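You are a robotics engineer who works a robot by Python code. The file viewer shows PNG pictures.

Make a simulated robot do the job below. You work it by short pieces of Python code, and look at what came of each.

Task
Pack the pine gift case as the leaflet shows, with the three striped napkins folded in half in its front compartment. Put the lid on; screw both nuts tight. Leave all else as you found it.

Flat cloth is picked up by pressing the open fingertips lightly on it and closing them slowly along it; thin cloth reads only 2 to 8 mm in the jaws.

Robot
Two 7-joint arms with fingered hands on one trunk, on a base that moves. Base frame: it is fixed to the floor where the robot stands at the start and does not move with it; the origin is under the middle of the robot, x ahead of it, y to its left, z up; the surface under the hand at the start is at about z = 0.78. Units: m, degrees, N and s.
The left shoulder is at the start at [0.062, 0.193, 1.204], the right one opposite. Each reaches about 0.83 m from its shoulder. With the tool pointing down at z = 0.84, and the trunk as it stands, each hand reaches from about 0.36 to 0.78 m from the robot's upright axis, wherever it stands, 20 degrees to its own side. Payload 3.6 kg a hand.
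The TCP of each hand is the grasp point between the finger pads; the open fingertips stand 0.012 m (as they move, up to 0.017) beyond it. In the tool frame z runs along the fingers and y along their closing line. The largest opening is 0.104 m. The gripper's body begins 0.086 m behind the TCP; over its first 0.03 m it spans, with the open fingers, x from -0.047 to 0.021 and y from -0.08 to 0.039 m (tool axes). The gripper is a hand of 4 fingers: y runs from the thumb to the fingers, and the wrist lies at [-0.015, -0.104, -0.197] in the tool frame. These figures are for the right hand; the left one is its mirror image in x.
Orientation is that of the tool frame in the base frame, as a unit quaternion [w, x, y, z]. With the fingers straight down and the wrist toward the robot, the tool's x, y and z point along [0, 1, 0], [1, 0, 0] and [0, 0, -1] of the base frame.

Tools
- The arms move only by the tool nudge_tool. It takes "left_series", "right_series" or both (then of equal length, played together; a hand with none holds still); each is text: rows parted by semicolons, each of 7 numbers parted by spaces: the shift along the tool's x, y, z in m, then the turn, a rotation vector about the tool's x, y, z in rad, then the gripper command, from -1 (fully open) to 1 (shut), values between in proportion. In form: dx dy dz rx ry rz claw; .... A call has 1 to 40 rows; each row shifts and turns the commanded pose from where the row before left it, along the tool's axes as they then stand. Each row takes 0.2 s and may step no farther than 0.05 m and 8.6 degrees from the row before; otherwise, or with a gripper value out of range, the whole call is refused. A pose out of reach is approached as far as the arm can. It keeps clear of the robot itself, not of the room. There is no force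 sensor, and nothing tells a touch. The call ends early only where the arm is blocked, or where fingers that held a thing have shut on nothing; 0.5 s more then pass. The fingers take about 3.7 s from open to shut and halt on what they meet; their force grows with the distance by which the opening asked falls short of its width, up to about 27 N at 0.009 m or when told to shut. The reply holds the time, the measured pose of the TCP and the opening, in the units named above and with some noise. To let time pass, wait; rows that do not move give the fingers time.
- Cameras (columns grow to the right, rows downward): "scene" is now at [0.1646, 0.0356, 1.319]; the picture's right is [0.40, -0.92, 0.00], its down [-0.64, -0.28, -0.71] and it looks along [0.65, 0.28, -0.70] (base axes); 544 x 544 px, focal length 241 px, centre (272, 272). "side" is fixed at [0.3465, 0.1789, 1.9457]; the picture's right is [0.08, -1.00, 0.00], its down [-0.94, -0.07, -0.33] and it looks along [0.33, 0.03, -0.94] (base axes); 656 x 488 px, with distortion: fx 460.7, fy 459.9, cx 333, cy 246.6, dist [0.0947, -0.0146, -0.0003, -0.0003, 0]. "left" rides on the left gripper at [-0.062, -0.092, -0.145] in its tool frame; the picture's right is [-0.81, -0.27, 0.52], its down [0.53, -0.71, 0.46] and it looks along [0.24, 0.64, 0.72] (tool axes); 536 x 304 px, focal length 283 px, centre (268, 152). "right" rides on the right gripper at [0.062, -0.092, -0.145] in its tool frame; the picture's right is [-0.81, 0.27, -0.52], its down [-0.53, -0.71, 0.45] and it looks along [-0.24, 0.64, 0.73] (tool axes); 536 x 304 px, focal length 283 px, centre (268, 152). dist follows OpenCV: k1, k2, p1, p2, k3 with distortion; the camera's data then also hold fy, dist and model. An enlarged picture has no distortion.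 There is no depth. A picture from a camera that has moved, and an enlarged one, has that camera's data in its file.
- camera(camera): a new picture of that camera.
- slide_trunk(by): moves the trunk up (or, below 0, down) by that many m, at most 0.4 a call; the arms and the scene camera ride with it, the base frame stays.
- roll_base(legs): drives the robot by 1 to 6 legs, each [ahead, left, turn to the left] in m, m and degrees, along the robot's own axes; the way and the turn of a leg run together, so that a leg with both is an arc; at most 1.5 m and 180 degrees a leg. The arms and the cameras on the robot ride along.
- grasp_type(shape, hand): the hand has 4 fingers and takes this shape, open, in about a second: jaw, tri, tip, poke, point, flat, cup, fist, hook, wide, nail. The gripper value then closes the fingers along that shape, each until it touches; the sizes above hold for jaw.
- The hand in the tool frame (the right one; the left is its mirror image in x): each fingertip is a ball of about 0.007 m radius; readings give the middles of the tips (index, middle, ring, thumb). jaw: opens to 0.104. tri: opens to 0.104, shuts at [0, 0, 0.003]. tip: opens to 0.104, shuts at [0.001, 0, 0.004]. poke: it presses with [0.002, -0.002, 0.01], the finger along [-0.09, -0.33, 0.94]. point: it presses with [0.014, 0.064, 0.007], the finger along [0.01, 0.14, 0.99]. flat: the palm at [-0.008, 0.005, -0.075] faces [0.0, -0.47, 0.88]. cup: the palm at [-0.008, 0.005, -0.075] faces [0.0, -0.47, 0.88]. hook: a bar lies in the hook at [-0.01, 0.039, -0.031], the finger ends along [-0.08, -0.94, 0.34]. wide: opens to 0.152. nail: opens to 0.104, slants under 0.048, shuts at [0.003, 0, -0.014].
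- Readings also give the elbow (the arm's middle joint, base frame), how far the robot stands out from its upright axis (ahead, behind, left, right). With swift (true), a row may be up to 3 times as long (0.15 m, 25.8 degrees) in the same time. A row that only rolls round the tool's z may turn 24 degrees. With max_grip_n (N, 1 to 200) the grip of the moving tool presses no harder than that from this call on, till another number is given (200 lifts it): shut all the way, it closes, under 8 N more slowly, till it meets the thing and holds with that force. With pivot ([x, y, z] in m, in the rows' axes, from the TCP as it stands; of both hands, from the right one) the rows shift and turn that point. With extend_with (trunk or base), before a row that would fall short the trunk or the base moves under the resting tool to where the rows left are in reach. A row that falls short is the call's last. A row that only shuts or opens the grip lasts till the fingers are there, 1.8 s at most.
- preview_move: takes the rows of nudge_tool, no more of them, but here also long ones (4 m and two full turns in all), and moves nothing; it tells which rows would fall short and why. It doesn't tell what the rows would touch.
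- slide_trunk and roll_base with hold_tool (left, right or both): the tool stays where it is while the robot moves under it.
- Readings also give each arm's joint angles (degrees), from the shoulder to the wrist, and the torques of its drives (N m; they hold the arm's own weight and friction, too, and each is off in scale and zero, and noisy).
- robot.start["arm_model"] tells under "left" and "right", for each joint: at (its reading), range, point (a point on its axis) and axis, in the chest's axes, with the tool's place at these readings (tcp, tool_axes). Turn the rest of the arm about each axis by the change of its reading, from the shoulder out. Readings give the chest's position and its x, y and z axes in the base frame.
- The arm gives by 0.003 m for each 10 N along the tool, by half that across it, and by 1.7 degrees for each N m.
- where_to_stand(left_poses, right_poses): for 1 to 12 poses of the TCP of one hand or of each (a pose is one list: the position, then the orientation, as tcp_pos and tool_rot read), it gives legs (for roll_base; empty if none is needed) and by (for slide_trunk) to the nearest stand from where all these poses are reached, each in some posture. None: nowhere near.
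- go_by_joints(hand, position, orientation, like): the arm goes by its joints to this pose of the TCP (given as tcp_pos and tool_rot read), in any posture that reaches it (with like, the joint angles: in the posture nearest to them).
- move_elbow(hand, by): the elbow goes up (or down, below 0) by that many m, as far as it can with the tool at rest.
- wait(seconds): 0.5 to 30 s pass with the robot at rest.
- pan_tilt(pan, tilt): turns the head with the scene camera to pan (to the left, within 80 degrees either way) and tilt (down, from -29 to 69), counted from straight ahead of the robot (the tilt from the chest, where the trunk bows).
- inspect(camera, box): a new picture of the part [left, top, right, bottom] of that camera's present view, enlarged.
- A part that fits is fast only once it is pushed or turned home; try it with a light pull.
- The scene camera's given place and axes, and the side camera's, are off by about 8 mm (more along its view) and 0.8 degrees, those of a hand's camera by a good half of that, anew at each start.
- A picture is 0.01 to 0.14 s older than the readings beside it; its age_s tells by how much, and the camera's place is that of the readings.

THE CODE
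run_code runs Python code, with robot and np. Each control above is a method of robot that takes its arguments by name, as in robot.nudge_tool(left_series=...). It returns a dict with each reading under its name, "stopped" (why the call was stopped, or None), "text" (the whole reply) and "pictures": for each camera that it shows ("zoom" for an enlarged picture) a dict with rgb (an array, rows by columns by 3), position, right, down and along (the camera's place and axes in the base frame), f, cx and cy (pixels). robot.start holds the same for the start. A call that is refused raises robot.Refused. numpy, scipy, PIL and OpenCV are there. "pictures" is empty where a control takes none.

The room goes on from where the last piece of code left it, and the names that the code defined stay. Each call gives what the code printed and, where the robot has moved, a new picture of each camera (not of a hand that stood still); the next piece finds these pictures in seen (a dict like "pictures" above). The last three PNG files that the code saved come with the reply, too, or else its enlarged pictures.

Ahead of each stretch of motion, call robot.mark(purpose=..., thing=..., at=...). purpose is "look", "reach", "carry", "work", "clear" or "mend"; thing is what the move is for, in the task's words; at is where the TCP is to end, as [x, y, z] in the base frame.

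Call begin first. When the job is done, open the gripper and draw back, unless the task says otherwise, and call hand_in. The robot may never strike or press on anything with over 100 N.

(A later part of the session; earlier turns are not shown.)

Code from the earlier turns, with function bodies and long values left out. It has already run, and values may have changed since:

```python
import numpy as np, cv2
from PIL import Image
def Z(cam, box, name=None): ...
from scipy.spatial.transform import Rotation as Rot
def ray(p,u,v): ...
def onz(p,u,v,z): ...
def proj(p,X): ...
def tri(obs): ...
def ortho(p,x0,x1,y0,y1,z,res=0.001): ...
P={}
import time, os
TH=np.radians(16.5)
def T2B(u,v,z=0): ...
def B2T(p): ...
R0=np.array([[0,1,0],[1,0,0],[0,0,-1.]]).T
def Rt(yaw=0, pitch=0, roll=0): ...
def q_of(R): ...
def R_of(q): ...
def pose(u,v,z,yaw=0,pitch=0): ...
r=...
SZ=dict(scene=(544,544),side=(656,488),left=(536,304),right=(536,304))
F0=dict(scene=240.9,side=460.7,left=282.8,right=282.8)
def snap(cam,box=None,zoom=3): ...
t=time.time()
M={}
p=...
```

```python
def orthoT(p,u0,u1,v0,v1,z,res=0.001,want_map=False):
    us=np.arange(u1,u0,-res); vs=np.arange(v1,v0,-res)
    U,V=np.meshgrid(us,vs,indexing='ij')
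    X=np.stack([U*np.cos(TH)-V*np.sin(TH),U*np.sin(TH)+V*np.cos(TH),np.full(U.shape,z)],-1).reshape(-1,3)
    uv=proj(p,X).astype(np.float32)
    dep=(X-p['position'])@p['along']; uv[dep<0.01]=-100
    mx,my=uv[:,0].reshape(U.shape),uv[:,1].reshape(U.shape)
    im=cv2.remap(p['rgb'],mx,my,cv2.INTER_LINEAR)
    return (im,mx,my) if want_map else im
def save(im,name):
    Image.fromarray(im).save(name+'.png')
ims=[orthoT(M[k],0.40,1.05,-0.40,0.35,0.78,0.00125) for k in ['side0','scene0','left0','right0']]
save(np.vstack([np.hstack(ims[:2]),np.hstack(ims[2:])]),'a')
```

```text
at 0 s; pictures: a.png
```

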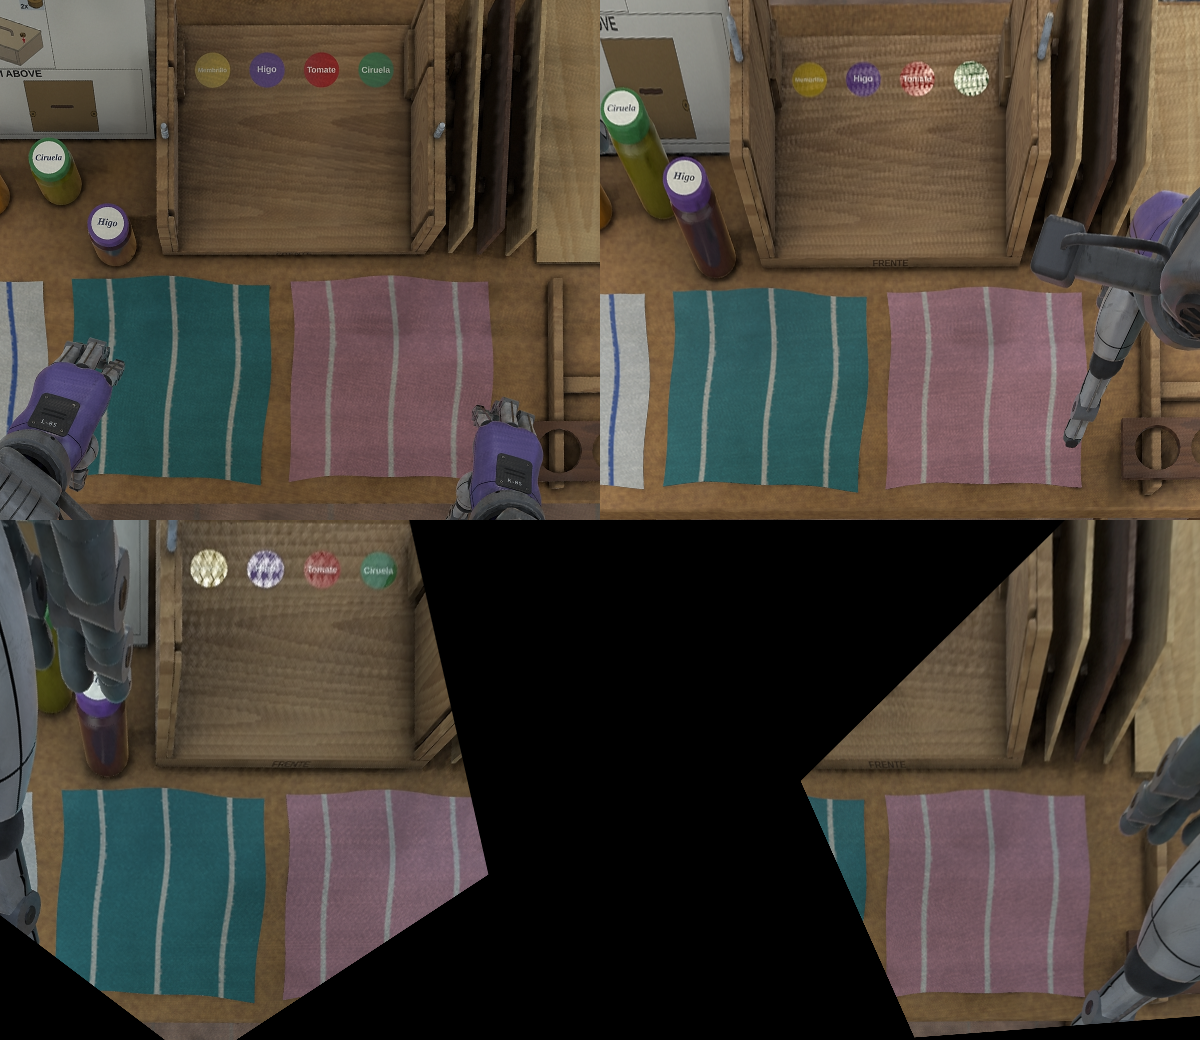

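```python
from scipy.optimize import least_squares
for k in M: M[k]['stand']=0
OBS={}   # point id -> {view:(u,v,sigma_rad)}
PLANE={} # point id -> (plane name, sigma)
CAL=dict(cam={c:np.zeros(6) for c in SZ},stand={0:np.zeros(3)},view={},plane=dict(table=0.78,floor=0.79))
STAND_XY={0:np.zeros(2)}
def C(name,cal=None):
    """calibrated picture in world (start-stand) frame"""
    cal=cal or CAL
    p=M[name] if isinstance(name,str) else name
    R=np.stack([p['right'],p['down'],p['along']],1)
    U,_,Vt=np.linalg.svd(R); R=U@Vt
    c=cal['cam'][p['cam']].copy()
    if isinstance(name,str) and name in cal['view']: c=c+cal['view'][name]
    pos=np.array(p['position'])+R@c[:3]; R=R@Rot.from_rotvec(c[3:]).as_matrix()
    if p['cam']!='side':
        s=cal['stand'][p['stand']]; b=np.r_[STAND_XY[p['stand']],0]
        Rz=np.array([[np.cos(s[2]),-np.sin(s[2]),0],[np.sin(s[2]),np.cos(s[2]),0],[0,0,1]])
        pos=Rz@(pos-b)+b+np.r_[s[:2],0]; R=Rz@R
    q=dict(p); q.update(position=pos,right=R[:,0],down=R[:,1],along=R[:,2]); return q
def patch(p,uvz,half,res):
    u,v,z=uvz
    return orthoT(p,u-half-res*0.5,u+half,v-half-res*0.5,v+half,z,res)
def prep(im,res,hp=0.012):
    g=np.log(im.astype(np.float32)+8)
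    g=cv2.GaussianBlur(g,(0,0),0.0006/res)
    return g-cv2.GaussianBlur(g,(0,0),hp/res)
def match(pa,pb,uvz,half=0.014,search=0.02,res=0.0005,hp=0.012):
    A=patch(pa,uvz,half,res); B=patch(pb,uvz,half+search,res)
    if (A.sum(2)==0).mean()>0.0: return None
    s=cv2.matchTemplate(prep(B,res,hp),prep(A,res,hp),cv2.TM_CCOEFF_NORMED)
    i,j=np.unravel_index(np.argmax(s),s.shape)
    if i in (0,s.shape[0]-1) or j in (0,s.shape[1]-1): return None
    if (B[i:i+A.shape[0],j:j+A.shape[1]].sum(2)==0).mean()>0: return None
    di=0.5*(s[i-1,j]-s[i+1,j])/(s[i-1,j]-2*s[i,j]+s[i+1,j]); dj=0.5*(s[i,j-1]-s[i,j+1])/(s[i,j-1]-2*s[i,j]+s[i,j+1])
    return np.array([uvz[0]+search-(i+di)*res,uvz[1]+search-(j+dj)*res,uvz[2]]),float(s[i,j])
def addobs(pid,view,X,sig_m=0.0004):
    p=C(view); uv=proj(p,X)[0]; d=np.linalg.norm(X-p['position'])
    OBS.setdefault(pid,{})[view]=(uv[0],uv[1],sig_m/d)
def addpx(pid,view,u,v,sig_px=1.5):
    OBS.setdefault(pid,{})[view]=(u,v,sig_px/M[view]['f'])
s0=C('side0')
nap=dict(p1=(948,677),p2=(1017,662),p3=(1131,629),p4=(1251,616),p5=(1310,603),p6=(1030,1061),p7=(1103,1034),p8=(1227,1008),
 t1=(533,757),t2=(602,743),t3=(722,713),t4=(846,704),t5=(909,692),t6=(975,1083),t7=(907,1086),t8=(780,1108),
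 w1=(90,857),w2=(165,840),w3=(287,803),w4=(412,788),w5=(477,774),w6=(117,1269),w7=(196,1237))
stk=dict(s1=(729,348),s2=(825,329),s3=(919,311),s4=(1013,292))
for pid,(u,v) in list(nap.items())+list(stk.items()):
    z=0.78 if pid in nap else 0.79
    X=onz(s0,u,v,z); addobs(pid,'side0',X); PLANE[pid]=('table',0.001,0.002) if pid in nap else ('floor',0.0002,0)
    out=[]
    for vw in ['scene0','left0','right0']:
        m=match(s0,C(vw),B2T(X),half=0.012 if pid in nap else 0.026,search=0.025)
        if m is not None and m[1]>(0.8 if pid in nap else 0.4):
            addobs(pid,vw,T2B(*m[0]),0.0005); out.append((vw,np.round((m[0]-B2T(X))[:2]*1000,1),round(m[1],2)))
    print(pid,B2T(X),out)
```

```text
p1 [ 0.6981 -0.0139  0.78  ] [('scene0', array([-14. ,   4.4]), 0.94), ('left0', array([8.7, 5.9]), 0.96), ('right0', array([7.6, 6.7]), 0.95)]
p2 [ 0.6986 -0.0605  0.78  ] [('scene0', array([-14.1,   5. ]), 0.95), ('left0', array([8.2, 5.1]), 0.97), ('right0', array([7.6, 6.1]), 0.97)]
p3 [ 0.705  -0.1393  0.78  ] [('scene0', array([-13.9,   6.3]), 0.94), ('left0', array([7.3, 4.1]), 0.92), ('right0', array([7.6, 5.3]), 0.93)]
p4 [ 0.6971 -0.2194  0.78  ] [('scene0', array([-13.6,   7.6]), 0.92), ('right0', array([7.8, 4.8]), 0.98)]
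p5 [ 0.6977 -0.2601  0.78  ] [('scene0', array([-13.8,   8. ]), 0.91), ('right0', array([7.7, 4.1]), 0.96)]
p6 [ 0.4496 -0.0109  0.78  ] [('scene0', array([-8.8,  4. ]), 0.98)]
p7 [ 0.4559 -0.0585  0.78  ] [('scene0', array([-9.1,  4.7]), 0.98), ('right0', array([4.5, 4.9]), 0.98)]
p8 [ 0.4551 -0.1371  0.78  ] [('scene0', array([-8.6,  5.9]), 0.98), ('right0', array([4.8, 4.5]), 0.98)]
t1 [0.7018 0.2598 0.78  ] [('scene0', array([-15.8,  -1.4]), 0.96), ('left0', array([10.7, 12.5]), 0.98)]
t2 [0.7016 0.2147 0.78  ] [('scene0', array([-14.7,  -0.2]), 0.96), ('left0', array([11.3, 11.3]), 0.97)]
t3 [0.7051 0.1352 0.78  ] [('scene0', array([-15.3,   1.2]), 0.98), ('left0', array([9.9, 9.3]), 0.98)]
t4 [0.6942 0.0551 0.78  ] [('scene0', array([-14.7,   2.9]), 0.98), ('left0', array([8.7, 7.5]), 0.97), ('right0', array([6.8, 7.3]), 0.86)]
t5 [0.6935 0.0132 0.78  ] [('scene0', array([-14.6,   3.6]), 0.96), ('left0', array([8.3, 6.9]), 0.96), ('right0', array([6.8, 6.6]), 0.95)]
t6 [0.444  0.0249 0.78  ] [('scene0', array([-9.2,  3.6]), 0.98), ('left0', array([2.9, 8.2]), 0.9)]
t7 [0.4509 0.0658 0.78  ] [('scene0', array([-9.2,  2.9]), 0.98), ('left0', array([3. , 8.6]), 0.98)]
t8 [0.4544 0.1439 0.78  ] [('scene0', array([-9.5,  1.5]), 0.98), ('left0', array([ 3.5, 10.3]), 0.98)]
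w1 [0.6961 0.5438 0.78  ] [('scene0', array([-16.7,  -8.1]), 0.97)]
w2 [0.6971 0.4964 0.78  ] [('scene0', array([-16.6,  -6.9]), 0.99), ('left0', array([13.3, 20.4]), 0.88)]
w3 [0.7048 0.4182 0.78  ] []
w4 [0.6978 0.3387 0.78  ] [('scene0', array([-15.1,  -3. ]), 0.97)]
w5 [0.6982 0.2966 0.78  ] [('scene0', array([-15.8,  -2.2]), 0.98), ('left0', array([10.9, 12.8]), 0.83)]
w6 [0.4464 0.5439 0.78  ] [('scene0', array([-10. ,  -6.5]), 0.97)]
w7 [0.4545 0.4968 0.78  ] [('scene0', array([-10.4,  -5.4]), 0.99)]
s1 [0.9576 0.0846 0.79  ] [('scene0', array([-21.5,   2.2]), 0.5), ('left0', array([17.8,  6.9]), 0.69)]
s2 [0.958  0.0168 0.79  ] [('scene0', array([-21.2,   3.5]), 0.79)]
s3 [ 0.958 -0.05   0.79 ] [('left0', array([16.2,  3.2]), 0.5)]
s4 [ 0.9587 -0.1174  0.79  ] [('left0', array([14.9,  2.1]), 0.73)]
at 0 s; pictures: none, as the robot has not moved
```

```python
OBS['w2'].pop('left0')
KNOWN={}  # pid -> (xyz, sigma) in world
PRI=dict(side=(0.008,np.radians(0.8)),scene=(0.008,np.radians(0.8)),left=(0.004,np.radians(0.4)),right=(0.004,np.radians(0.4)))
PTS={}
VIEWSIG={}
def BA(verbose=True,loss='soft_l1'):
    pids=[k for k in OBS if len(OBS[k])>=2 or k in KNOWN]
    views=sorted({v for k in pids for v in OBS[k]})
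    cams=list(CAL['cam']); stands=[s for s in CAL['stand'] if s!=0]; planes=list(CAL['plane'])
    nv=[v for v in views if M[v]['cam']!='side']
    ip=[];iv=[];xy=[];sg=[]
    for i,k in enumerate(pids):
        for v,(a,b,s) in OBS[k].items():
            ip.append(i); iv.append(views.index(v)); xy.append([(a-M[v]['cx'])/M[v]['f'],(b-M[v]['cy'])/M[v]['f'],1]); sg.append(s)
    ip=np.array(ip);iv=np.array(iv);xy=np.array(xy);sg=np.array(sg); xy/=np.linalg.norm(xy,axis=1)[:,None]
    n=len(pids)
    pl=[(i,planes.index(PLANE[k][0]),PLANE[k][1],PLANE[k][2]) for i,k in enumerate(pids) if k in PLANE]
    pli=np.array([p[0] for p in pl],int); plj=np.array([p[1] for p in pl],int); pls=np.array([p[2] for p in pl]); plo=np.array([p[3] for p in pl])
    kn=[(i,)+KNOWN[k] for i,k in enumerate(pids) if k in KNOWN]
    sc=np.concatenate([np.r_[[PRI[c][0]]*3,[PRI[c][1]]*3] for c in cams]+[np.array([0.01,0.01,0.01])]*len(stands)+
        [np.r_[[VIEWSIG.get(v,(0.0005,0.0012))[0]]*3,[VIEWSIG.get(v,(0.0005,0.0012))[1]]*3] for v in nv])
    def unpack(x):
        y=x[:len(sc)]*sc; o=0; cal=dict(cam={},stand={0:np.zeros(3)},view={},plane={})
        for c in cams: cal['cam'][c]=y[o:o+6]; o+=6
        for s in stands: cal['stand'][s]=y[o:o+3]; o+=3
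        for v in nv: cal['view'][v]=y[o:o+6]; o+=6
        for j,p in enumerate(planes): cal['plane'][p]=0.78+0.01*x[len(sc)+j]
        return cal
    x0=np.concatenate([CAL['cam'][c] for c in cams]+[CAL['stand'][s] for s in stands]+[CAL['view'].get(v,np.zeros(6)) for v in nv])/sc
    x0=np.r_[x0,[(CAL['plane'][p]-0.78)/0.01 for p in planes]]
    dist=np.full(len(ip),0.6); cache={}
    def cam_of(v,cal):
        p=M[v]; key=(cal['cam'][p['cam']].tobytes(),cal['view'].get(v,np.zeros(1)).tobytes(),cal['stand'][p['stand']].tobytes())
        h=cache.setdefault(v,{})
        if key not in h:
            if len(h)>60: h.clear()
            q=C(v,cal); h[key]=(q['position'],np.stack([q['right'],q['down'],q['along']],1))
        return h[key]
    def res(x,full=False):
        cal=unpack(x); cs=[cam_of(v,cal) for v in views]
        O=np.array([c[0] for c in cs])[iv]; Rr=np.array([c[1] for c in cs])[iv]
        D=np.einsum('nij,nj->ni',Rr,xy); w=1/(sg*dist)**2
        Mx=(np.eye(3)[None]-D[:,:,None]*D[:,None,:])*w[:,None,None]
        A=np.zeros((n,3,3)); b=np.zeros((n,3)); np.add.at(A,ip,Mx); np.add.at(b,ip,np.einsum('nij,nj->ni',Mx,O))
        zp=np.array([cal['plane'][p] for p in planes])[plj]+plo
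        A[pli,2,2]+=1/pls**2; b[pli,2]+=zp/pls**2
        for i,X,s in kn: A[i]+=np.eye(3)/s**2; b[i]+=np.array(X)/s**2
        X=np.linalg.solve(A,b[...,None])[...,0]
        E=X[ip]-O; d=np.linalg.norm(E,axis=1); e=np.einsum('nji,nj->ni',Rr,E/d[:,None]-D)[:,:2]/sg[:,None]
        r=np.r_[e.ravel(),(X[pli,2]-zp)/pls,np.concatenate([(X[i]-Y)/s for i,Y,s in kn]+[np.zeros(0)])]
        r=np.sign(r)*np.sqrt(8*(np.sqrt(1+r*r/4)-1))
        r=np.r_[r,x[:len(sc)],(cal['plane']['table']-TABLEZ[0])/TABLEZ[1]]
        return (r,X,d,e,cal) if full else r
    for it in range(2):
        dist[:]=res(x0,True)[2]
        sol=least_squares(res,x0,method='lm',diff_step=None,max_nfev=len(x0)*12); x0=sol.x
    r,X,d,e,cal=res(x0,True)
    cov=np.linalg.pinv(sol.jac.T@sol.jac); sd=np.sqrt(np.diag(cov))
    CAL['cam'].update(cal['cam']); CAL['stand'].update(cal['stand']); CAL['view'].update(cal['view']); CAL['plane'].update(cal['plane'])
    for k,Y in zip(pids,X): PTS[k]=Y
    if verbose:
        print('rms',np.sqrt((e**2).mean()),'n',len(e))
        for j,c in enumerate(cams): print(c,np.round(cal['cam'][c][:3]*1000,1),np.round(np.degrees(cal['cam'][c][3:]),2),'sd',np.round((sd[:len(sc)]*sc)[6*j:6*j+3]*1000,1),np.round(np.degrees((sd[:len(sc)]*sc)[6*j+3:6*j+6]),2))
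        for j,s in enumerate(stands): print('stand',s,np.round(cal['stand'][s][:2]*1000,1),np.round(np.degrees(cal['stand'][s][2]),2),'sd',np.round(sd[24+3*j:27+3*j]*10,1))
        print({p:(round(cal['plane'][p],4),round(sd[len(sc)+j]*10,1)) for j,p in enumerate(planes)})
        bad=np.where(np.abs(e).max(1)>3.5)[0]; print('bad',[(pids[ip[i]],views[iv[i]],np.round(e[i],1).tolist()) for i in bad][:15])
TABLEZ=[0.78,0.01]
BA()
from PIL import ImageDraw
def crops(items,name='a',half_m=0.02,size=240,cols=5,marks=None):
    """items: list of (label,view,X world). crop centred on the projection; ticks each 20 px"""
    tiles=[];info=[]
    for lab,vw,X in items:
        p=C(vw); uv=proj(p,X)[0]; d=(np.array(X)-p['position'])@p['along']; h=half_m*p['f']/d; s=size/(2*h)
        Mx=np.array([[s,0,size/2-uv[0]*s],[0,s,size/2-uv[1]*s]])
        t=cv2.warpAffine(p['rgb'],Mx,(size,size),flags=cv2.INTER_CUBIC)
        t=np.clip(t.astype(float)*min(2.0,200/max(1,np.percentile(t,99))),0,255).astype(np.uint8)
        c=size//2
        for a,b in [((c-12,c),(c-4,c)),((c+4,c),(c+12,c)),((c,c-12),(c,c-4)),((c,c+4),(c,c+12))]: cv2.line(t,a,b,(0,255,0),1)
        cv2.putText(t,f'{len(tiles)} {lab} {vw}',(2,12),cv2.FONT_HERSHEY_SIMPLEX,0.4,(255,255,0),1)
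        tiles.append(t); info.append((lab,vw,uv,s))
    cols=min(cols,len(tiles))
    while len(tiles)%cols: tiles.append(np.zeros_like(tiles[0]))
    save(np.vstack([np.hstack(tiles[i:i+cols]) for i in range(0,len(tiles),cols)]),name)
    global CR; CR=(info,size,cols)
def pick(i,x,y,sig=1.5,pid=None):
    """x,y in the sheet's pixel coordinates"""
    info,size,cols=CR; lab,vw,uv,s=info[i]
    dx=x-(i%cols)*size-size/2; dy=y-(i//cols)*size-size/2
    assert abs(dx)<size/2 and abs(dy)<size/2
    addpx(pid or lab,vw,uv[0]+dx/s,uv[1]+dy/s,max(sig/s,0.5))
def triP(pid):
    X,e=tri([(C(v),o[0],o[1]) for v,o in OBS[pid].items()]); PTS[pid]=X; return B2T(X),np.round(np.array(e)*1000,1)
save(cv2.resize(M['scene0']['rgb'],None,fx=0.6,fy=0.6,interpolation=cv2.INTER_AREA),'b')
for k in stk: print(k,B2T(PTS[k]))
```

```text
rms 0.16795301456097653 n 74
scene [ 1.1 -8.5 -4.7] [ 0.5  -0.19  0.16] sd [2.9 3.  3.2] [0.16 0.22 0.2 ]
side [-1.7  0.8 -3.4] [ 0.13 -0.24  0.06] sd [5.2 6.2 6.6] [0.32 0.27 0.26]
left [ 3.4 -0.1  3.8] [-0.09  0.18 -0.35] sd [2.9 2.9 2.6] [0.2  0.21 0.21]
right [-1.1 -0.1 -2.2] [-0.2   0.04  0.1 ] sd [2.8 3.  2.9] [0.3  0.24 0.24]
{'table': (np.float64(0.7822), np.float64(4.7)), 'floor': (np.float64(0.7952), np.float64(4.8))}
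bad []
s1 [0.9595 0.0913 0.7952]
s2 [0.9598 0.0234 0.7952]
s3 [ 0.9597 -0.0434  0.7952]
s4 [ 0.9603 -0.1106  0.7952]
at 0 s; pictures: b.png
```

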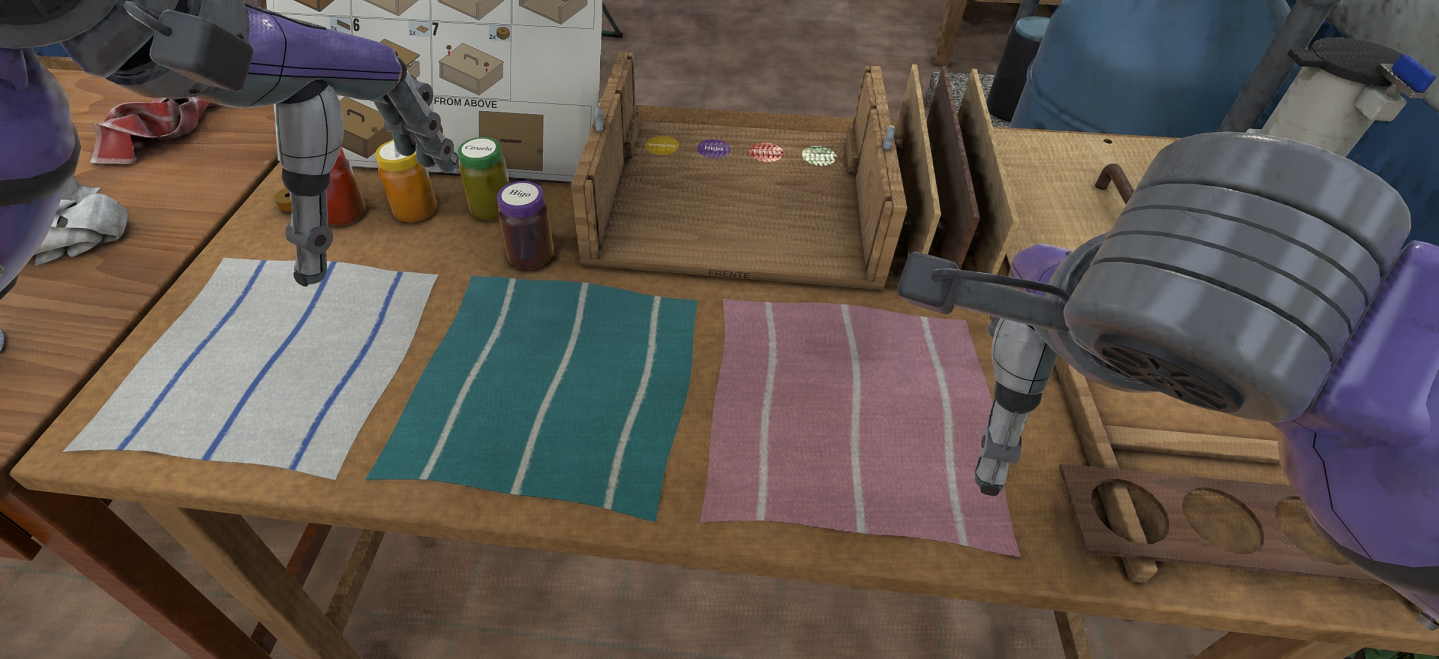

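```python
s0=C('side0'); c0=C('scene0')
def g2(a,b): 
    X,e=tri([(s0,*a),(c0,b[0]/0.6,b[1]/0.6)]); return X
G=dict(studL=g2((659,456),(598,109)),studR=g2((1152,359),(891,130)),higo=g2((584,642),(520,193)),ciru=g2((457,549),(479,147)),
 wLb=g2((607,222),(615,54)),wRb=g2((1093,131),(879,67)),wLf=g2((671,626),(571,181)),wRf=g2((1203,518),(906,205)),
 b1f=g2((1252,512),(940,213)),b1b=g2((1155,100),(917,65)),b2f=g2((1308,503),(979,217)),b2b=g2((1208,93),(947,70)),b3f=g2((1367,496),(1018,218)),b3b=g2((1260,86),(977,70)),
 lidh=g2((1495,96),(1108,141)))
for k,X in G.items(): print(k,B2T(X))
def TP(r,h):
    return np.array(r[h+'_tcp_pos']),R_of(r[h+'_tool_rot'])
st=robot.start
it=[]
for h in ['left','right']:
    p,R=TP(st,h); ft=np.array(st[h+'_fingertips'])
    G['th'+h]=p+R@ft[3]; G['ix'+h]=p+R@ft[0]
    it+=[('th'+h,'scene0',G['th'+h]),('th'+h,h+'0',G['th'+h]),('ix'+h,h+'0',G['ix'+h]),('ix'+h,'scene0',G['ix'+h]),('th'+h,'side0',G['th'+h])]
crops(it,'a')
crops([(k,v,G[k]) for k in ['studL','studR','higo','ciru','wLb','wRb','wLf','wRf','lidh'] for v in ['side0','scene0']]+[('studL','left0',G['studL']),('lidh','right0',G['lidh'])],'b',half_m=0.03)
```

```text
studL [0.835  0.1434 0.9197]
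studR [ 0.8369 -0.1646  0.9153]
higo [0.745  0.2116 0.8698]
ciru [0.8216 0.2799 0.8698]
wLb [1.0169 0.1549 0.8904]
wRb [ 1.0165 -0.1729  0.8921]
wLf [0.7353 0.1544 0.8971]
wRf [ 0.7345 -0.1723  0.898 ]
b1f [ 0.7341 -0.2047  0.8917]
b1b [ 1.0328 -0.2206  0.889 ]
b2f [ 0.7327 -0.2402  0.8915]
b2b [ 1.0336 -0.2582  0.8841]
b3f [ 0.7277 -0.2739  0.8975]
b3b [ 1.0286 -0.2922  0.8889]
lidh [ 1.0443 -0.491   0.7906]
at 0 s; pictures: a.png, b.png
```

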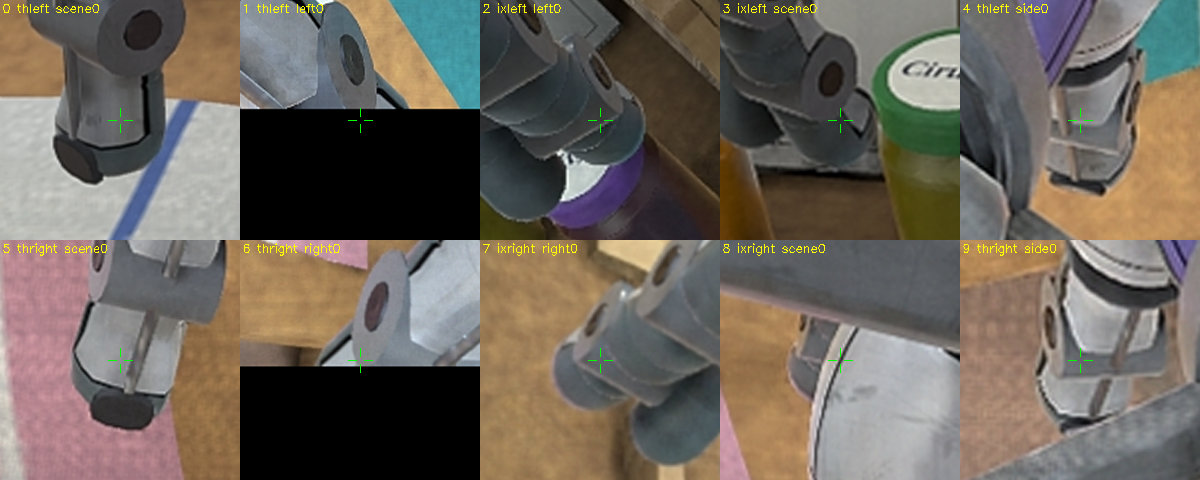

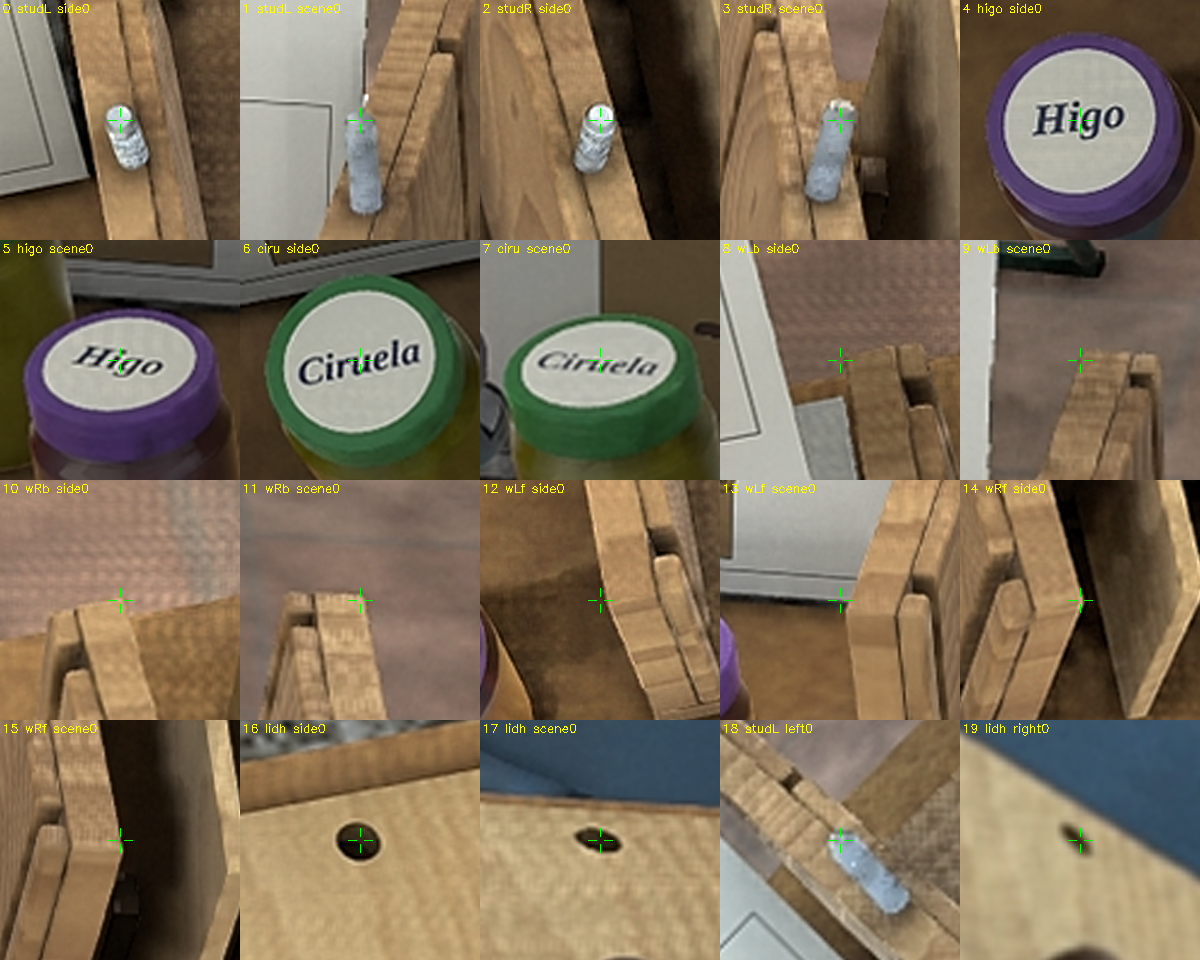

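```python
pick(0,119,115);pick(1,361,118);pick(18,841,841);pick(2,601,115);pick(3,840,107)
pick(16,359,841,1);pick(17,598,840,1);pick(19,1077,839,1.5)
pick(8,846,352,2);pick(9,1081,352,2);pick(10,120,596,2);pick(11,360,594,2);pick(12,608,613,2);pick(13,846,615,2);pick(14,1081,604,2);pick(15,122,850,2)
for k in ['wLb','wRb','wLf','wRf']: PLANE[k]=('top',0.0003,0)
CAL['plane']['top']=0.893
for k in ['higo','ciru']:
    X=G[k]; addobs(k,'side0',X,0.0003); m=match(C('side0'),C('scene0'),B2T(X),half=0.018,search=0.006); print(m); addobs(k,'scene0',T2B(*m[0]),0.0003); PLANE[k]=('jar',0.0003,0)
CAL['plane']['jar']=0.87
BA()
for k in ['studL','studR','lidh','wLb','wRb','wLf','wRf','higo','ciru']: print(k,B2T(PTS[k]))
def grid(p,u0,u1,v0,v1,z,res=0.0005,step=0.02,gain=None,lines=False):
    im=orthoT(p,u0,u1,v0,v1,z,res)
    g=gain or min(2.0,220/max(1,np.percentile(im,99.5)))
    im=np.clip(im.astype(float)*g,0,255).astype(np.uint8).copy()
    for u in np.arange(np.ceil(u0/step)*step,u1,step):
        y=int(round((u1-u)/res)); cv2.line(im,(0,y),(8,y),(0,255,255),1); cv2.putText(im,f'{u:.3f}',(10,y+4),cv2.FONT_HERSHEY_SIMPLEX,0.35,(0,255,255),1)
    for v in np.arange(np.ceil(v0/step)*step,v1,step):
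        x=int(round((v1-v)/res)); cv2.line(im,(x,0),(x,8),(0,255,255),1); cv2.putText(im,f'{v:.2f}',(x-14,19),cv2.FONT_HERSHEY_SIMPLEX,0.33,(0,255,255),1)
    for u in np.arange(np.ceil(u0/step)*step,u1,step):
        for v in np.arange(np.ceil(v0/step)*step,v1,step):
            cv2.circle(im,(int(round((v1-v)/res)),int(round((u1-u)/res))),0,(0,255,255),1)
    return im
M['side1']=snap('side',[240,125,450,285],6); M['side1']['stand']=0
zt=CAL['plane']['top']
ims=[grid(C(v),0.72,1.04,a,a+0.06,zt,1/3000) for a in (0.11,-0.19) for v in ('side1','scene0')]
ims.append(grid(C('side1'),0.72,1.04,-0.31,-0.19,zt,1/3000))
h=min(i.shape[0] for i in ims); save(np.hstack([i[:h] for i in ims]),'a')
```

```text
(array([0.7441, 0.2114, 0.8698]), 0.9232638478279114)
(array([0.8202, 0.2794, 0.8698]), 0.9228833913803101)
rms 0.2781088526822418 n 94
scene [ 1.3 -7.7 -4.5] [ 0.59 -0.18  0.15] sd [2.9 2.8 3.2] [0.14 0.2  0.2 ]
side [-3.  -0.3 -3.2] [ 0.09 -0.17  0.02] sd [3.7 5.2 6.5] [0.26 0.18 0.24]
left [ 3.6 -0.2  3.5] [-0.05  0.14 -0.37] sd [2.8 2.8 2.6] [0.19 0.21 0.21]
right [-1.2  0.  -2.3] [-0.15  0.09  0.12] sd [2.7 2.9 2.9] [0.24 0.18 0.24]
{'table': (np.float64(0.7825), np.float64(4.6)), 'floor': (np.float64(0.7962), np.float64(4.7)), 'top': (np.float64(0.8943), np.float64(4.0)), 'jar': (np.float64(0.869), np.float64(4.1))}
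bad []
studL [0.8368 0.1432 0.9193]
studR [ 0.8368 -0.1641  0.9195]
lidh [ 1.0441 -0.4905  0.7915]
wLb [1.0162 0.1534 0.8943]
wRb [ 1.0167 -0.1727  0.8943]
wLf [0.7329 0.1527 0.8944]
wRf [ 0.7354 -0.1735  0.8944]
higo [0.7455 0.2116 0.8691]
ciru [0.822  0.2798 0.869 ]
at 0 s; pictures: a.png
```

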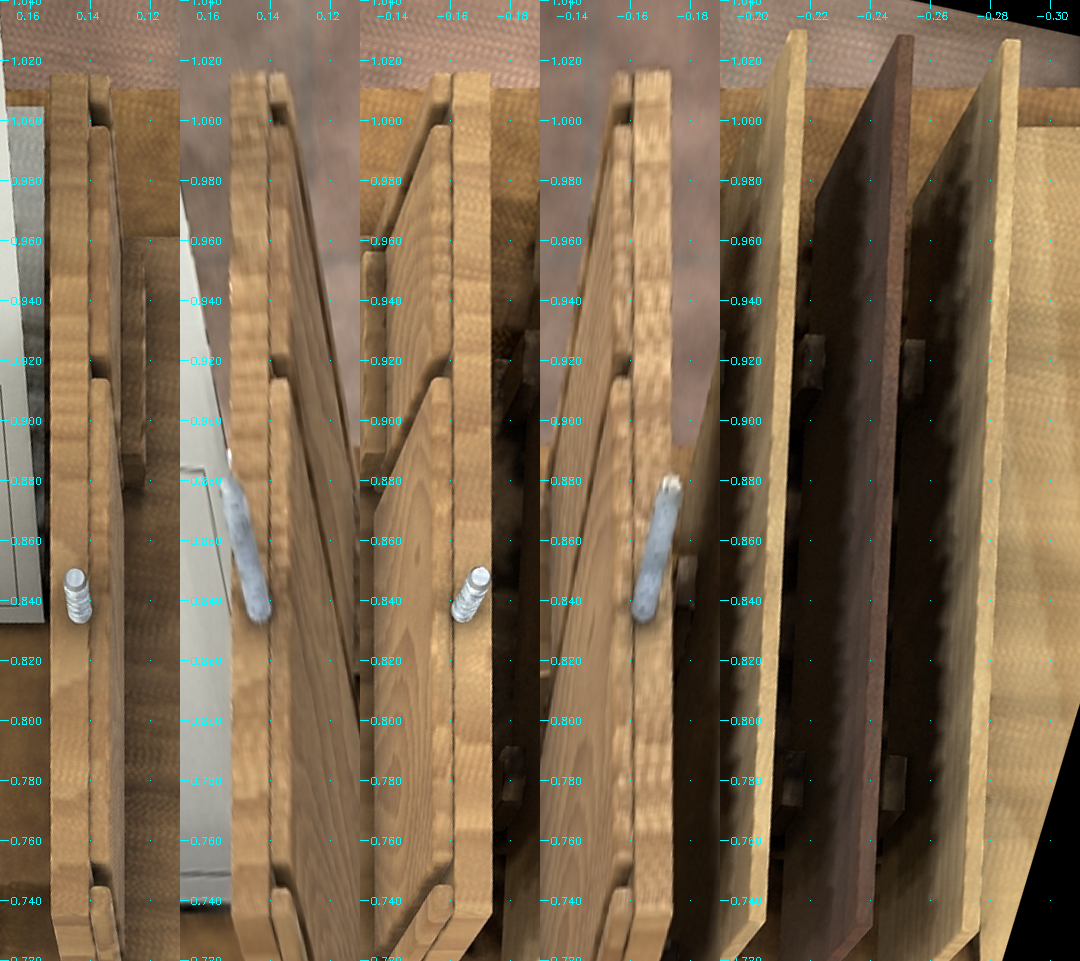

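```python
s0=C('side0'); c0=C('scene0')
G.update(rkR1=onz(s0,1889,747,0.81),rkR0=onz(s0,1932,859,0.81),rkL1=onz(c0,1060/0.6,464/0.6,0.81),rkL0=onz(c0,1087/0.6,551/0.6,0.81),
 railL0=g2((1556,954),(1143,570)),ledgeR=T2B(0.925,-0.15,0.83),ledgeL=T2B(0.925,0.13,0.83))
for k in ['rkR1','rkR0','rkL1','rkL0','railL0']: print(k,B2T(G[k]))
M['side2']=snap('side',[460,270,610,360],6); M['side2']['stand']=0
M['right0b']=snap('right',[260,200,440,304],4); M['right0b']['stand']=0
crops([('ledgeR','side1',G['ledgeR']),('ledgeR','scene0',G['ledgeR']),('ledgeL','side1',G['ledgeL']),('ledgeL','scene0',G['ledgeL'])],'b',half_m=0.05,size=300,cols=4)
save(np.vstack([grid(C(v),0.42,0.56,-0.62,-0.28,0.805,1/2500) for v in ('side2','scene0','right0b')]),'a')
```

```text
rkR1 [ 0.5245 -0.5772  0.81  ]
rkR0 [ 0.4521 -0.5764  0.81  ]
rkL1 [ 0.5222 -0.2899  0.81  ]
rkL0 [ 0.449  -0.2903  0.81  ]
railL0 [ 0.4462 -0.3351  0.796 ]
at 0 s; pictures: b.png, a.png
```

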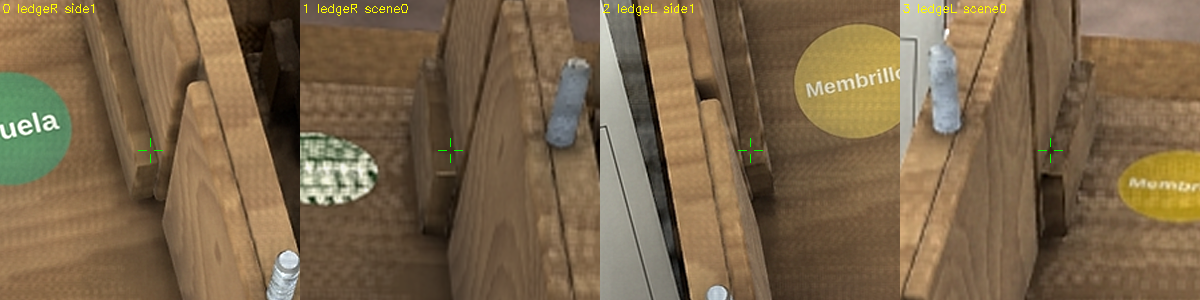

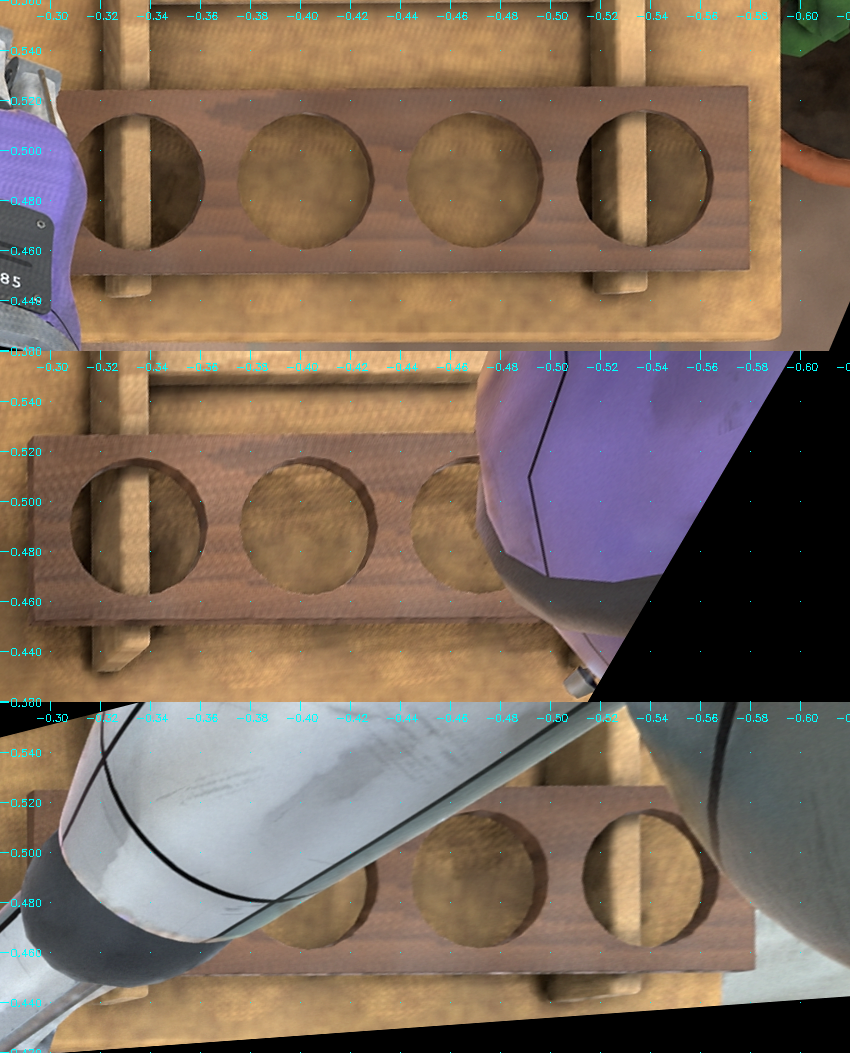

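```python
pick(0,134,168);pick(1,436,173);print(triP('ledgeR'))
pick(2,770,163);pick(3,1062,174);print(triP('ledgeL'))
AM=robot.start['arm_model']
def rotm(a,t):
    K=np.array([[0,-a[2],a[1]],[a[2],0,-a[0]],[-a[1],a[0],0]]); return np.eye(3)+np.sin(t)*K+(1-np.cos(t))*K@K
for h in AM:
    m=AM[h]; m['ax']=np.array(m['axis'])/np.linalg.norm(m['axis'],axis=1)[:,None]; m['pt']=np.array(m['point']); m['lo']=np.array(m['range'])[:,0]; m['hi']=np.array(m['range'])[:,1]
    U,_,Vt=np.linalg.svd(np.array(m['tool_axes']).T); m['Rt']=U@Vt
def fk(h,q):
    m=AM[h]; R=np.eye(3); t=np.zeros(3); ax=[];pt=[]
    for i in range(7):
        ax.append(R@m['ax'][i]); pt.append(R@m['pt'][i]+t)
        Ri=rotm(m['ax'][i],np.radians(q[i]-m['at'][i])); t=R@(m['pt'][i]-Ri@m['pt'][i])+t; R=R@Ri
    return R@np.array(m['tcp'])+t,R@m['Rt'],np.array(ax),np.array(pt)
def ik(h,p,R,q0,it=60):
    m=AM[h]; q=np.array(q0,float); mid=(m['lo']+m['hi'])/2; hw=(m['hi']-m['lo'])/2
    for k in range(it):
        P_,R_,ax,pt=fk(h,q); e=np.r_[p-P_,0.3*Rot.from_matrix(R@R_.T).as_rotvec()]
        J=np.vstack([np.cross(ax,P_-pt).T,0.3*ax.T]); Jp=J.T@np.linalg.inv(J@J.T+1e-4*np.eye(6))
        g=-((q-mid)/hw)**7*0.3 if k<it-12 else np.zeros(7)
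        dq=Jp@e+(np.eye(7)-Jp@J)@g; dq*=min(1,0.3/(np.abs(dq).max()+1e-9))
        q=np.clip(q+np.degrees(dq),m['lo'],m['hi'])
    P_,R_,ax,pt=fk(h,q); err=np.linalg.norm(p-P_)+0.3*np.linalg.norm(Rot.from_matrix(R@R_.T).as_rotvec())
    return q,err,pt
CH0=(np.array(st['chest position']),np.array(st['chest axes']).T)
def ikT(h,uvz,yaw,stand,dz=0,pitch=0,q0=None):
    bu,bv,hd=stand; Rb=Rot.from_euler('z',TH+np.radians(hd)).as_matrix(); b=T2B(bu,bv,0)
    cp=b+Rb@(CH0[0]+[0,0,dz]); cR=Rb@CH0[1]
    q,err,pt=ik(h,cR.T@(T2B(*uvz)-cp),cR.T@Rt(yaw,pitch),q0 if q0 is not None else AM[h]['at'])
    m=AM[h]; return q,err,np.minimum(q-m['lo'],m['hi']-q).min(),B2T(cR@pt[3]+cp)
tasks=[('right',(0.4885,-0.436,0.805),0),('right',(0.96,-0.01,0.825),0),('right',(0.96,-0.01,0.93),0),('right',(0.88,-0.21,0.88),87),('right',(0.88,-0.28,0.88),87),('right',(0.88,-0.28,1.0),87),
('right',(1.002,-0.01,0.88),0),('right',(1.002,-0.01,1.0),0),('right',(0.748,-0.01,0.88),0),('right',(0.9,-0.45,0.83),90),('right',(0.70,-0.47,0.79),0),('right',(0.837,-0.164,0.915),90),('right',(0.837,-0.164,0.915),-30),
('left',(0.80,0.457,0.85),0),('left',(0.96,-0.11,0.87),0),('left',(0.96,-0.11,0.87),-40),('left',(0.96,-0.11,0.96),-40),('left',(0.8,0.53,0.79),0),('left',(0.837,0.143,0.915),30),('left',(0.837,0.143,0.915),-90)]
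for stand,dz in [((0.30,0,0),0),((0.32,-0.02,0),-0.05),((0.34,-0.02,0),-0.08)]:
    print(stand,dz)
    for h,x,y in tasks:
        q,err,mg,el=ikT(h,x,y,stand,dz); print('  ',h,x,y,np.round(q),round(err,3),round(mg),np.round(el,2))
```

```text
(array([ 0.9238, -0.1459,  0.8212]), array([0.9, 0.9]))
(array([0.9222, 0.1252, 0.8229]), array([0.6, 0.6]))
(0.3, 0, 0) 0
   right (0.4885, -0.436, 0.805) 0 [  83.  118. -124.  125.  -49.  -13.  122.] 0.0 19 [ 0.25 -0.48  1.26]
   right (0.96, -0.01, 0.825) 0 [ 88.  10. -76.  59.  32. -60.  57.] 0.0 33 [ 0.64 -0.22  1.07]
   right (0.96, -0.01, 0.93) 0 [ 98.  14. -77.  69.  41. -71.  58.] 0.0 37 [ 0.66 -0.24  1.12]
   right (0.88, -0.21, 0.88) 87 [ 90.  38. -64.  57. 104. -77. -77.] 0.0 38 [ 0.61 -0.36  1.1 ]
   right (0.88, -0.28, 0.88) 87 [ 91.  40. -63.  46. 106. -83. -88.] 0.0 32 [ 0.6  -0.37  1.11]
   right (0.88, -0.28, 1.0) 87 [105.  45. -68.  54. 112. -89. -78.] 0.0 26 [ 0.6  -0.39  1.17]
   right (1.002, -0.01, 0.88) 0 [ 96.   4. -75.  46.  40. -59.  48.] 0.0 27 [ 0.66 -0.19  1.11]
   right (1.002, -0.01, 1.0) 0 [107.   8. -74.  54.  48. -71.  47.] 0.0 31 [ 0.67 -0.21  1.17]
   right (0.748, -0.01, 0.88) 0 [ 96.  28. -95. 120.  31. -89.  95.] 0.0 24 [ 0.63 -0.31  1.11]
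   right (0.9, -0.45, 0.83) 90 [  95.   36.  -64.   10.  105.  -92. -121.] 0.087 8 [ 0.62 -0.36  1.13]
   right (0.7, -0.47, 0.79) 0 [ 58.  90. -76. 100.  47. -14.  44.] 0.0 44 [ 0.38 -0.5   1.18]
   right (0.837, -0.164, 0.915) 90 [ 90.  44. -67.  78. 105. -74. -64.] 0.0 41 [ 0.59 -0.39  1.11]
   right (0.837, -0.164, 0.915) -30 [103.  42. -93. 110.  42. -90. 101.] 0.0 25 [ 0.61 -0.38  1.15]
   left (0.8, 0.457, 0.85) 0 [ 31.  51.   6.  91.  52. -64.  -3.] 0.0 51 [0.41 0.44 1.01]
   left (0.96, -0.11, 0.87) 0 [ 94. -12. -74.  37.  31. -62.  57.] 0.0 11 [0.64 0.1  1.1 ]
   left (0.96, -0.11, 0.87) -40 [ 93.  -7. -65.  36.  56. -50.  -2.] 0.0 16 [0.65 0.13 1.1 ]
   left (0.96, -0.11, 0.96) -40 [100.  -3. -64.  46.  58. -61.   4.] 0.0 20 [0.66 0.15 1.13]
   left (0.8, 0.53, 0.79) 0 [ 37.  47.   8.  68.  58. -57. -26.] 0.0 58 [0.43 0.42 1.  ]
   left (0.837, 0.143, 0.915) 30 [ 93.  38. -80. 109.  36. -97.  96.] 0.0 18 [0.61 0.36 1.11]
   left (0.837, 0.143, 0.915) -90 [ 83.  39. -54.  79.  95. -80. -60.] 0.0 35 [0.59 0.37 1.08]
(0.32, -0.02, 0) -0.05
   right (0.4885, -0.436, 0.805) 0 [  80.  130. -119.  135.  -32.   -9.  104.] 0.0 9 [ 0.23 -0.47  1.24]
   right (0.96, -0.01, 0.825) 0 [ 92.  12. -78.  70.  34. -69.  62.] 0.0 35 [ 0.67 -0.25  1.04]
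   right (0.96, -0.01, 0.93) 0 [105.  14. -80.  76.  47. -77.  63.] 0.0 37 [ 0.69 -0.26  1.11]
   right (0.88, -0.21, 0.88) 87 [ 93.  43. -65.  71. 105. -77. -66.] 0.0 38 [ 0.61 -0.41  1.07]
   right (0.88, -0.28, 0.88) 87 [ 93.  47. -65.  63. 109. -82. -76.] 0.0 33 [ 0.6  -0.42  1.08]
   right (0.88, -0.28, 1.0) 87 [109.  49. -70.  65. 114. -90. -69.] 0.0 25 [ 0.61 -0.43  1.14]
   right (1.002, -0.01, 0.88) 0 [100.   7. -76.  58.  42. -68.  54.] 0.0 30 [ 0.69 -0.22  1.08]
   right (1.002, -0.01, 1.0) 0 [113.   8. -77.  59.  53. -76.  52.] 0.0 31 [ 0.7  -0.23  1.15]
   right (0.748, -0.01, 0.88) 0 [ 112.   23. -103.  125.   44.  -90.  106.] 0.0 19 [ 0.68 -0.31  1.13]
   right (0.9, -0.45, 0.83) 90 [  98.   40.  -62.   19.  103.  -97. -113.] 0.048 17 [ 0.63 -0.39  1.09]
   right (0.7, -0.47, 0.79) 0 [ 60.  99. -75. 112.  45. -18.  49.] 0.0 32 [ 0.38 -0.53  1.17]
   right (0.837, -0.164, 0.915) 90 [ 95.  46. -67.  87. 105. -75. -55.] 0.0 40 [ 0.61 -0.42  1.08]
   right (0.837, -0.164, 0.915) -30 [ 117.   40. -101.  116.   52.  -92.  108.] 0.0 23 [ 0.64 -0.39  1.16]
   left (0.8, 0.457, 0.85) 0 [ 26.  58.  12.  96.  59. -67.  -2.] 0.0 48 [0.41 0.44 0.99]
   left (0.96, -0.11, 0.87) 0 [ 94.  -2. -71.  59.  31. -75.  59.] 0.0 21 [0.68 0.13 1.05]
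   left (0.96, -0.11, 0.87) -40 [ 91.   2. -61.  58.  51. -62.   7.] 0.0 25 [0.67 0.16 1.04]
   left (0.96, -0.11, 0.96) -40 [101.   4. -62.  61.  58. -69.  10.] 0.0 27 [0.69 0.17 1.09]
   left (0.8, 0.53, 0.79) 0 [ 32.  52.  13.  74.  62. -62. -23.] 0.0 53 [0.43 0.42 0.97]
   left (0.837, 0.143, 0.915) 30 [112.  44. -94. 117.  49. -94. 103.] 0.0 21 [0.63 0.37 1.14]
   left (0.837, 0.143, 0.915) -90 [ 88.  46. -56.  86. 101. -81. -56.] 0.0 34 [0.6  0.38 1.06]
(0.34, -0.02, 0) -0.08
   right (0.4885, -0.436, 0.805) 0 [  79.  139. -117.  139.  -19.   -3.   89.] 0.0 5 [ 0.22 -0.44  1.24]
   right (0.96, -0.01, 0.825) 0 [ 96.  15. -80.  79.  37. -74.  66.] 0.0 38 [ 0.7  -0.27  1.03]
   right (0.96, -0.01, 0.93) 0 [111.  16. -83.  82.  51. -80.  67.] 0.0 35 [ 0.71 -0.27  1.1 ]
   right (0.88, -0.21, 0.88) 87 [ 94.  47. -65.  79. 107. -77. -61.] 0.0 38 [ 0.62 -0.42  1.05]
   right (0.88, -0.28, 0.88) 87 [ 95.  52. -65.  72. 110. -82. -71.] 0.0 33 [ 0.61 -0.44  1.06]
   right (0.88, -0.28, 1.0) 87 [112.  52. -70.  71. 117. -91. -64.] 0.0 24 [ 0.62 -0.44  1.12]
   right (1.002, -0.01, 0.88) 0 [103.  11. -77.  67.  44. -73.  58.] 0.0 34 [ 0.71 -0.24  1.06]
   right (1.002, -0.01, 1.0) 0 [118.  11. -80.  66.  58. -80.  55.] 0.0 34 [ 0.71 -0.24  1.14]
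   right (0.748, -0.01, 0.88) 0 [ 120.   22. -105.  130.   51.  -90.  112.] 0.0 14 [ 0.7  -0.3   1.14]
   right (0.9, -0.45, 0.83) 90 [ 100.   41.  -60.   19.  101. -100. -113.] 0.025 15 [ 0.65 -0.4   1.07]
   right (0.7, -0.47, 0.79) 0 [ 60. 105. -74. 118.  48. -18.  47.] 0.0 26 [ 0.38 -0.52  1.17]
   right (0.837, -0.164, 0.915) 90 [ 97.  49. -66.  94. 107. -76. -50.] 0.0 39 [ 0.62 -0.43  1.07]
   right (0.837, -0.164, 0.915) -30 [ 124.   41. -103.  121.   58.  -93.  110.] 0.0 22 [ 0.65 -0.4   1.16]
   left (0.8, 0.457, 0.85) 0 [ 19.  62.  19. 101.  63. -69.   1.] 0.0 43 [0.41 0.45 0.98]
   left (0.96, -0.11, 0.87) 0 [ 97.   1. -73.  68.  34. -81.  64.] 0.0 24 [0.7  0.15 1.04]
   left (0.96, -0.11, 0.87) -40 [ 92.   6. -62.  68.  51. -67.  13.] 0.0 29 [0.7  0.18 1.02]
   left (0.96, -0.11, 0.96) -40 [104.   7. -64.  68.  60. -72.  16.] 0.0 30 [0.71 0.18 1.08]
   left (0.8, 0.53, 0.79) 0 [ 25.  55.  19.  81.  64. -65. -20.] 0.0 50 [0.43 0.43 0.95]
   left (0.837, 0.143, 0.915) 30 [ 122.   45. -100.  122.   56.  -94.  107.] 0.0 21 [0.64 0.37 1.15]
   left (0.837, 0.143, 0.915) -90 [ 90.  49. -56.  93. 103. -82. -51.] 0.0 33 [0.61 0.39 1.05]
at 0 s; pictures: none, as the robot has not moved
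```

```python
robot.mark(purpose="look",thing="table edge and gift case",at=[float(x) for x in st['right_tcp_pos']])
r=robot.pan_tilt(pan=0,tilt=66); print(r['text'])
LAST=r
def grab(name,cam,box=None,zoom=3,stand=None):
    M[name]=snap(cam,box,zoom); M[name]['stand']=STAND if stand is None else stand; return M[name]
STAND=0
grab('scene1','scene',[0,20,500,300],5)
print(M['scene1']['position'],M['scene1']['along'])
```

```text
time_s: 1.3
left_tcp_pos: [0.4166, 0.3344, 1.0535]
left_tool_rot: [-0.001, 0.707, 0.707, -0.001]
left_opening: 0.1037
left_shape: jaw
left_fingertips: [[-0.0068, 0.0582, 0.0031], [0.0111, 0.0595, 0.0041], [0.0281, 0.0602, -0.0002], [-0.0001, -0.0594, 0.0018]]
left_joint angles: [40.2, 56.4, 15.4, 131.8, 60.2, -103.3, 27.3]
left_joint torques: [8.09, 8.15, 5.98, 1.95, -0.23, 0.51, -0.12]
left_elbow: [0.133, 0.457, 1.051]
right_tcp_pos: [0.4908, -0.0433, 0.9737]
right_tool_rot: [0.0, 0.707, 0.707, 0.0]
right_opening: 0.1037
right_shape: jaw
right_fingertips: [[0.0055, 0.0573, 0.0029], [-0.0106, 0.0591, 0.0037], [-0.028, 0.0586, -0.0002], [0.0006, -0.0598, 0.0024]]
right_joint angles: [92.8, 31.8, -71.8, 119.6, 39.4, -97.3, 76.0]
right_joint torques: [12.86, -0.21, 5.97, 1.93, -0.71, 0.13, 0.06]
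right_elbow: [0.325, -0.334, 1.107]
trunk travel left (down, up): [-0.435, 0.101]
robot x, y, heading: [0.0025, 0.0005, -0.1]
stands out: [0.57, 0.26, 0.53, 0.4]
chest position: [0.044, -0.0, 1.2122]
chest axes: [[0.9064, 0.0, -0.4224], [0.0, 1.0, 0.0], [0.4224, 0.0, 0.9064]]
head pan, tilt: [0.0, 66.0]
[0.1465 0.0001 1.2901] [ 0.4066  0.0003 -0.9136]
at 1 s; pictures: scene, side, 098_zoom.png, 099_zoom.png, 100_zoom.png
```

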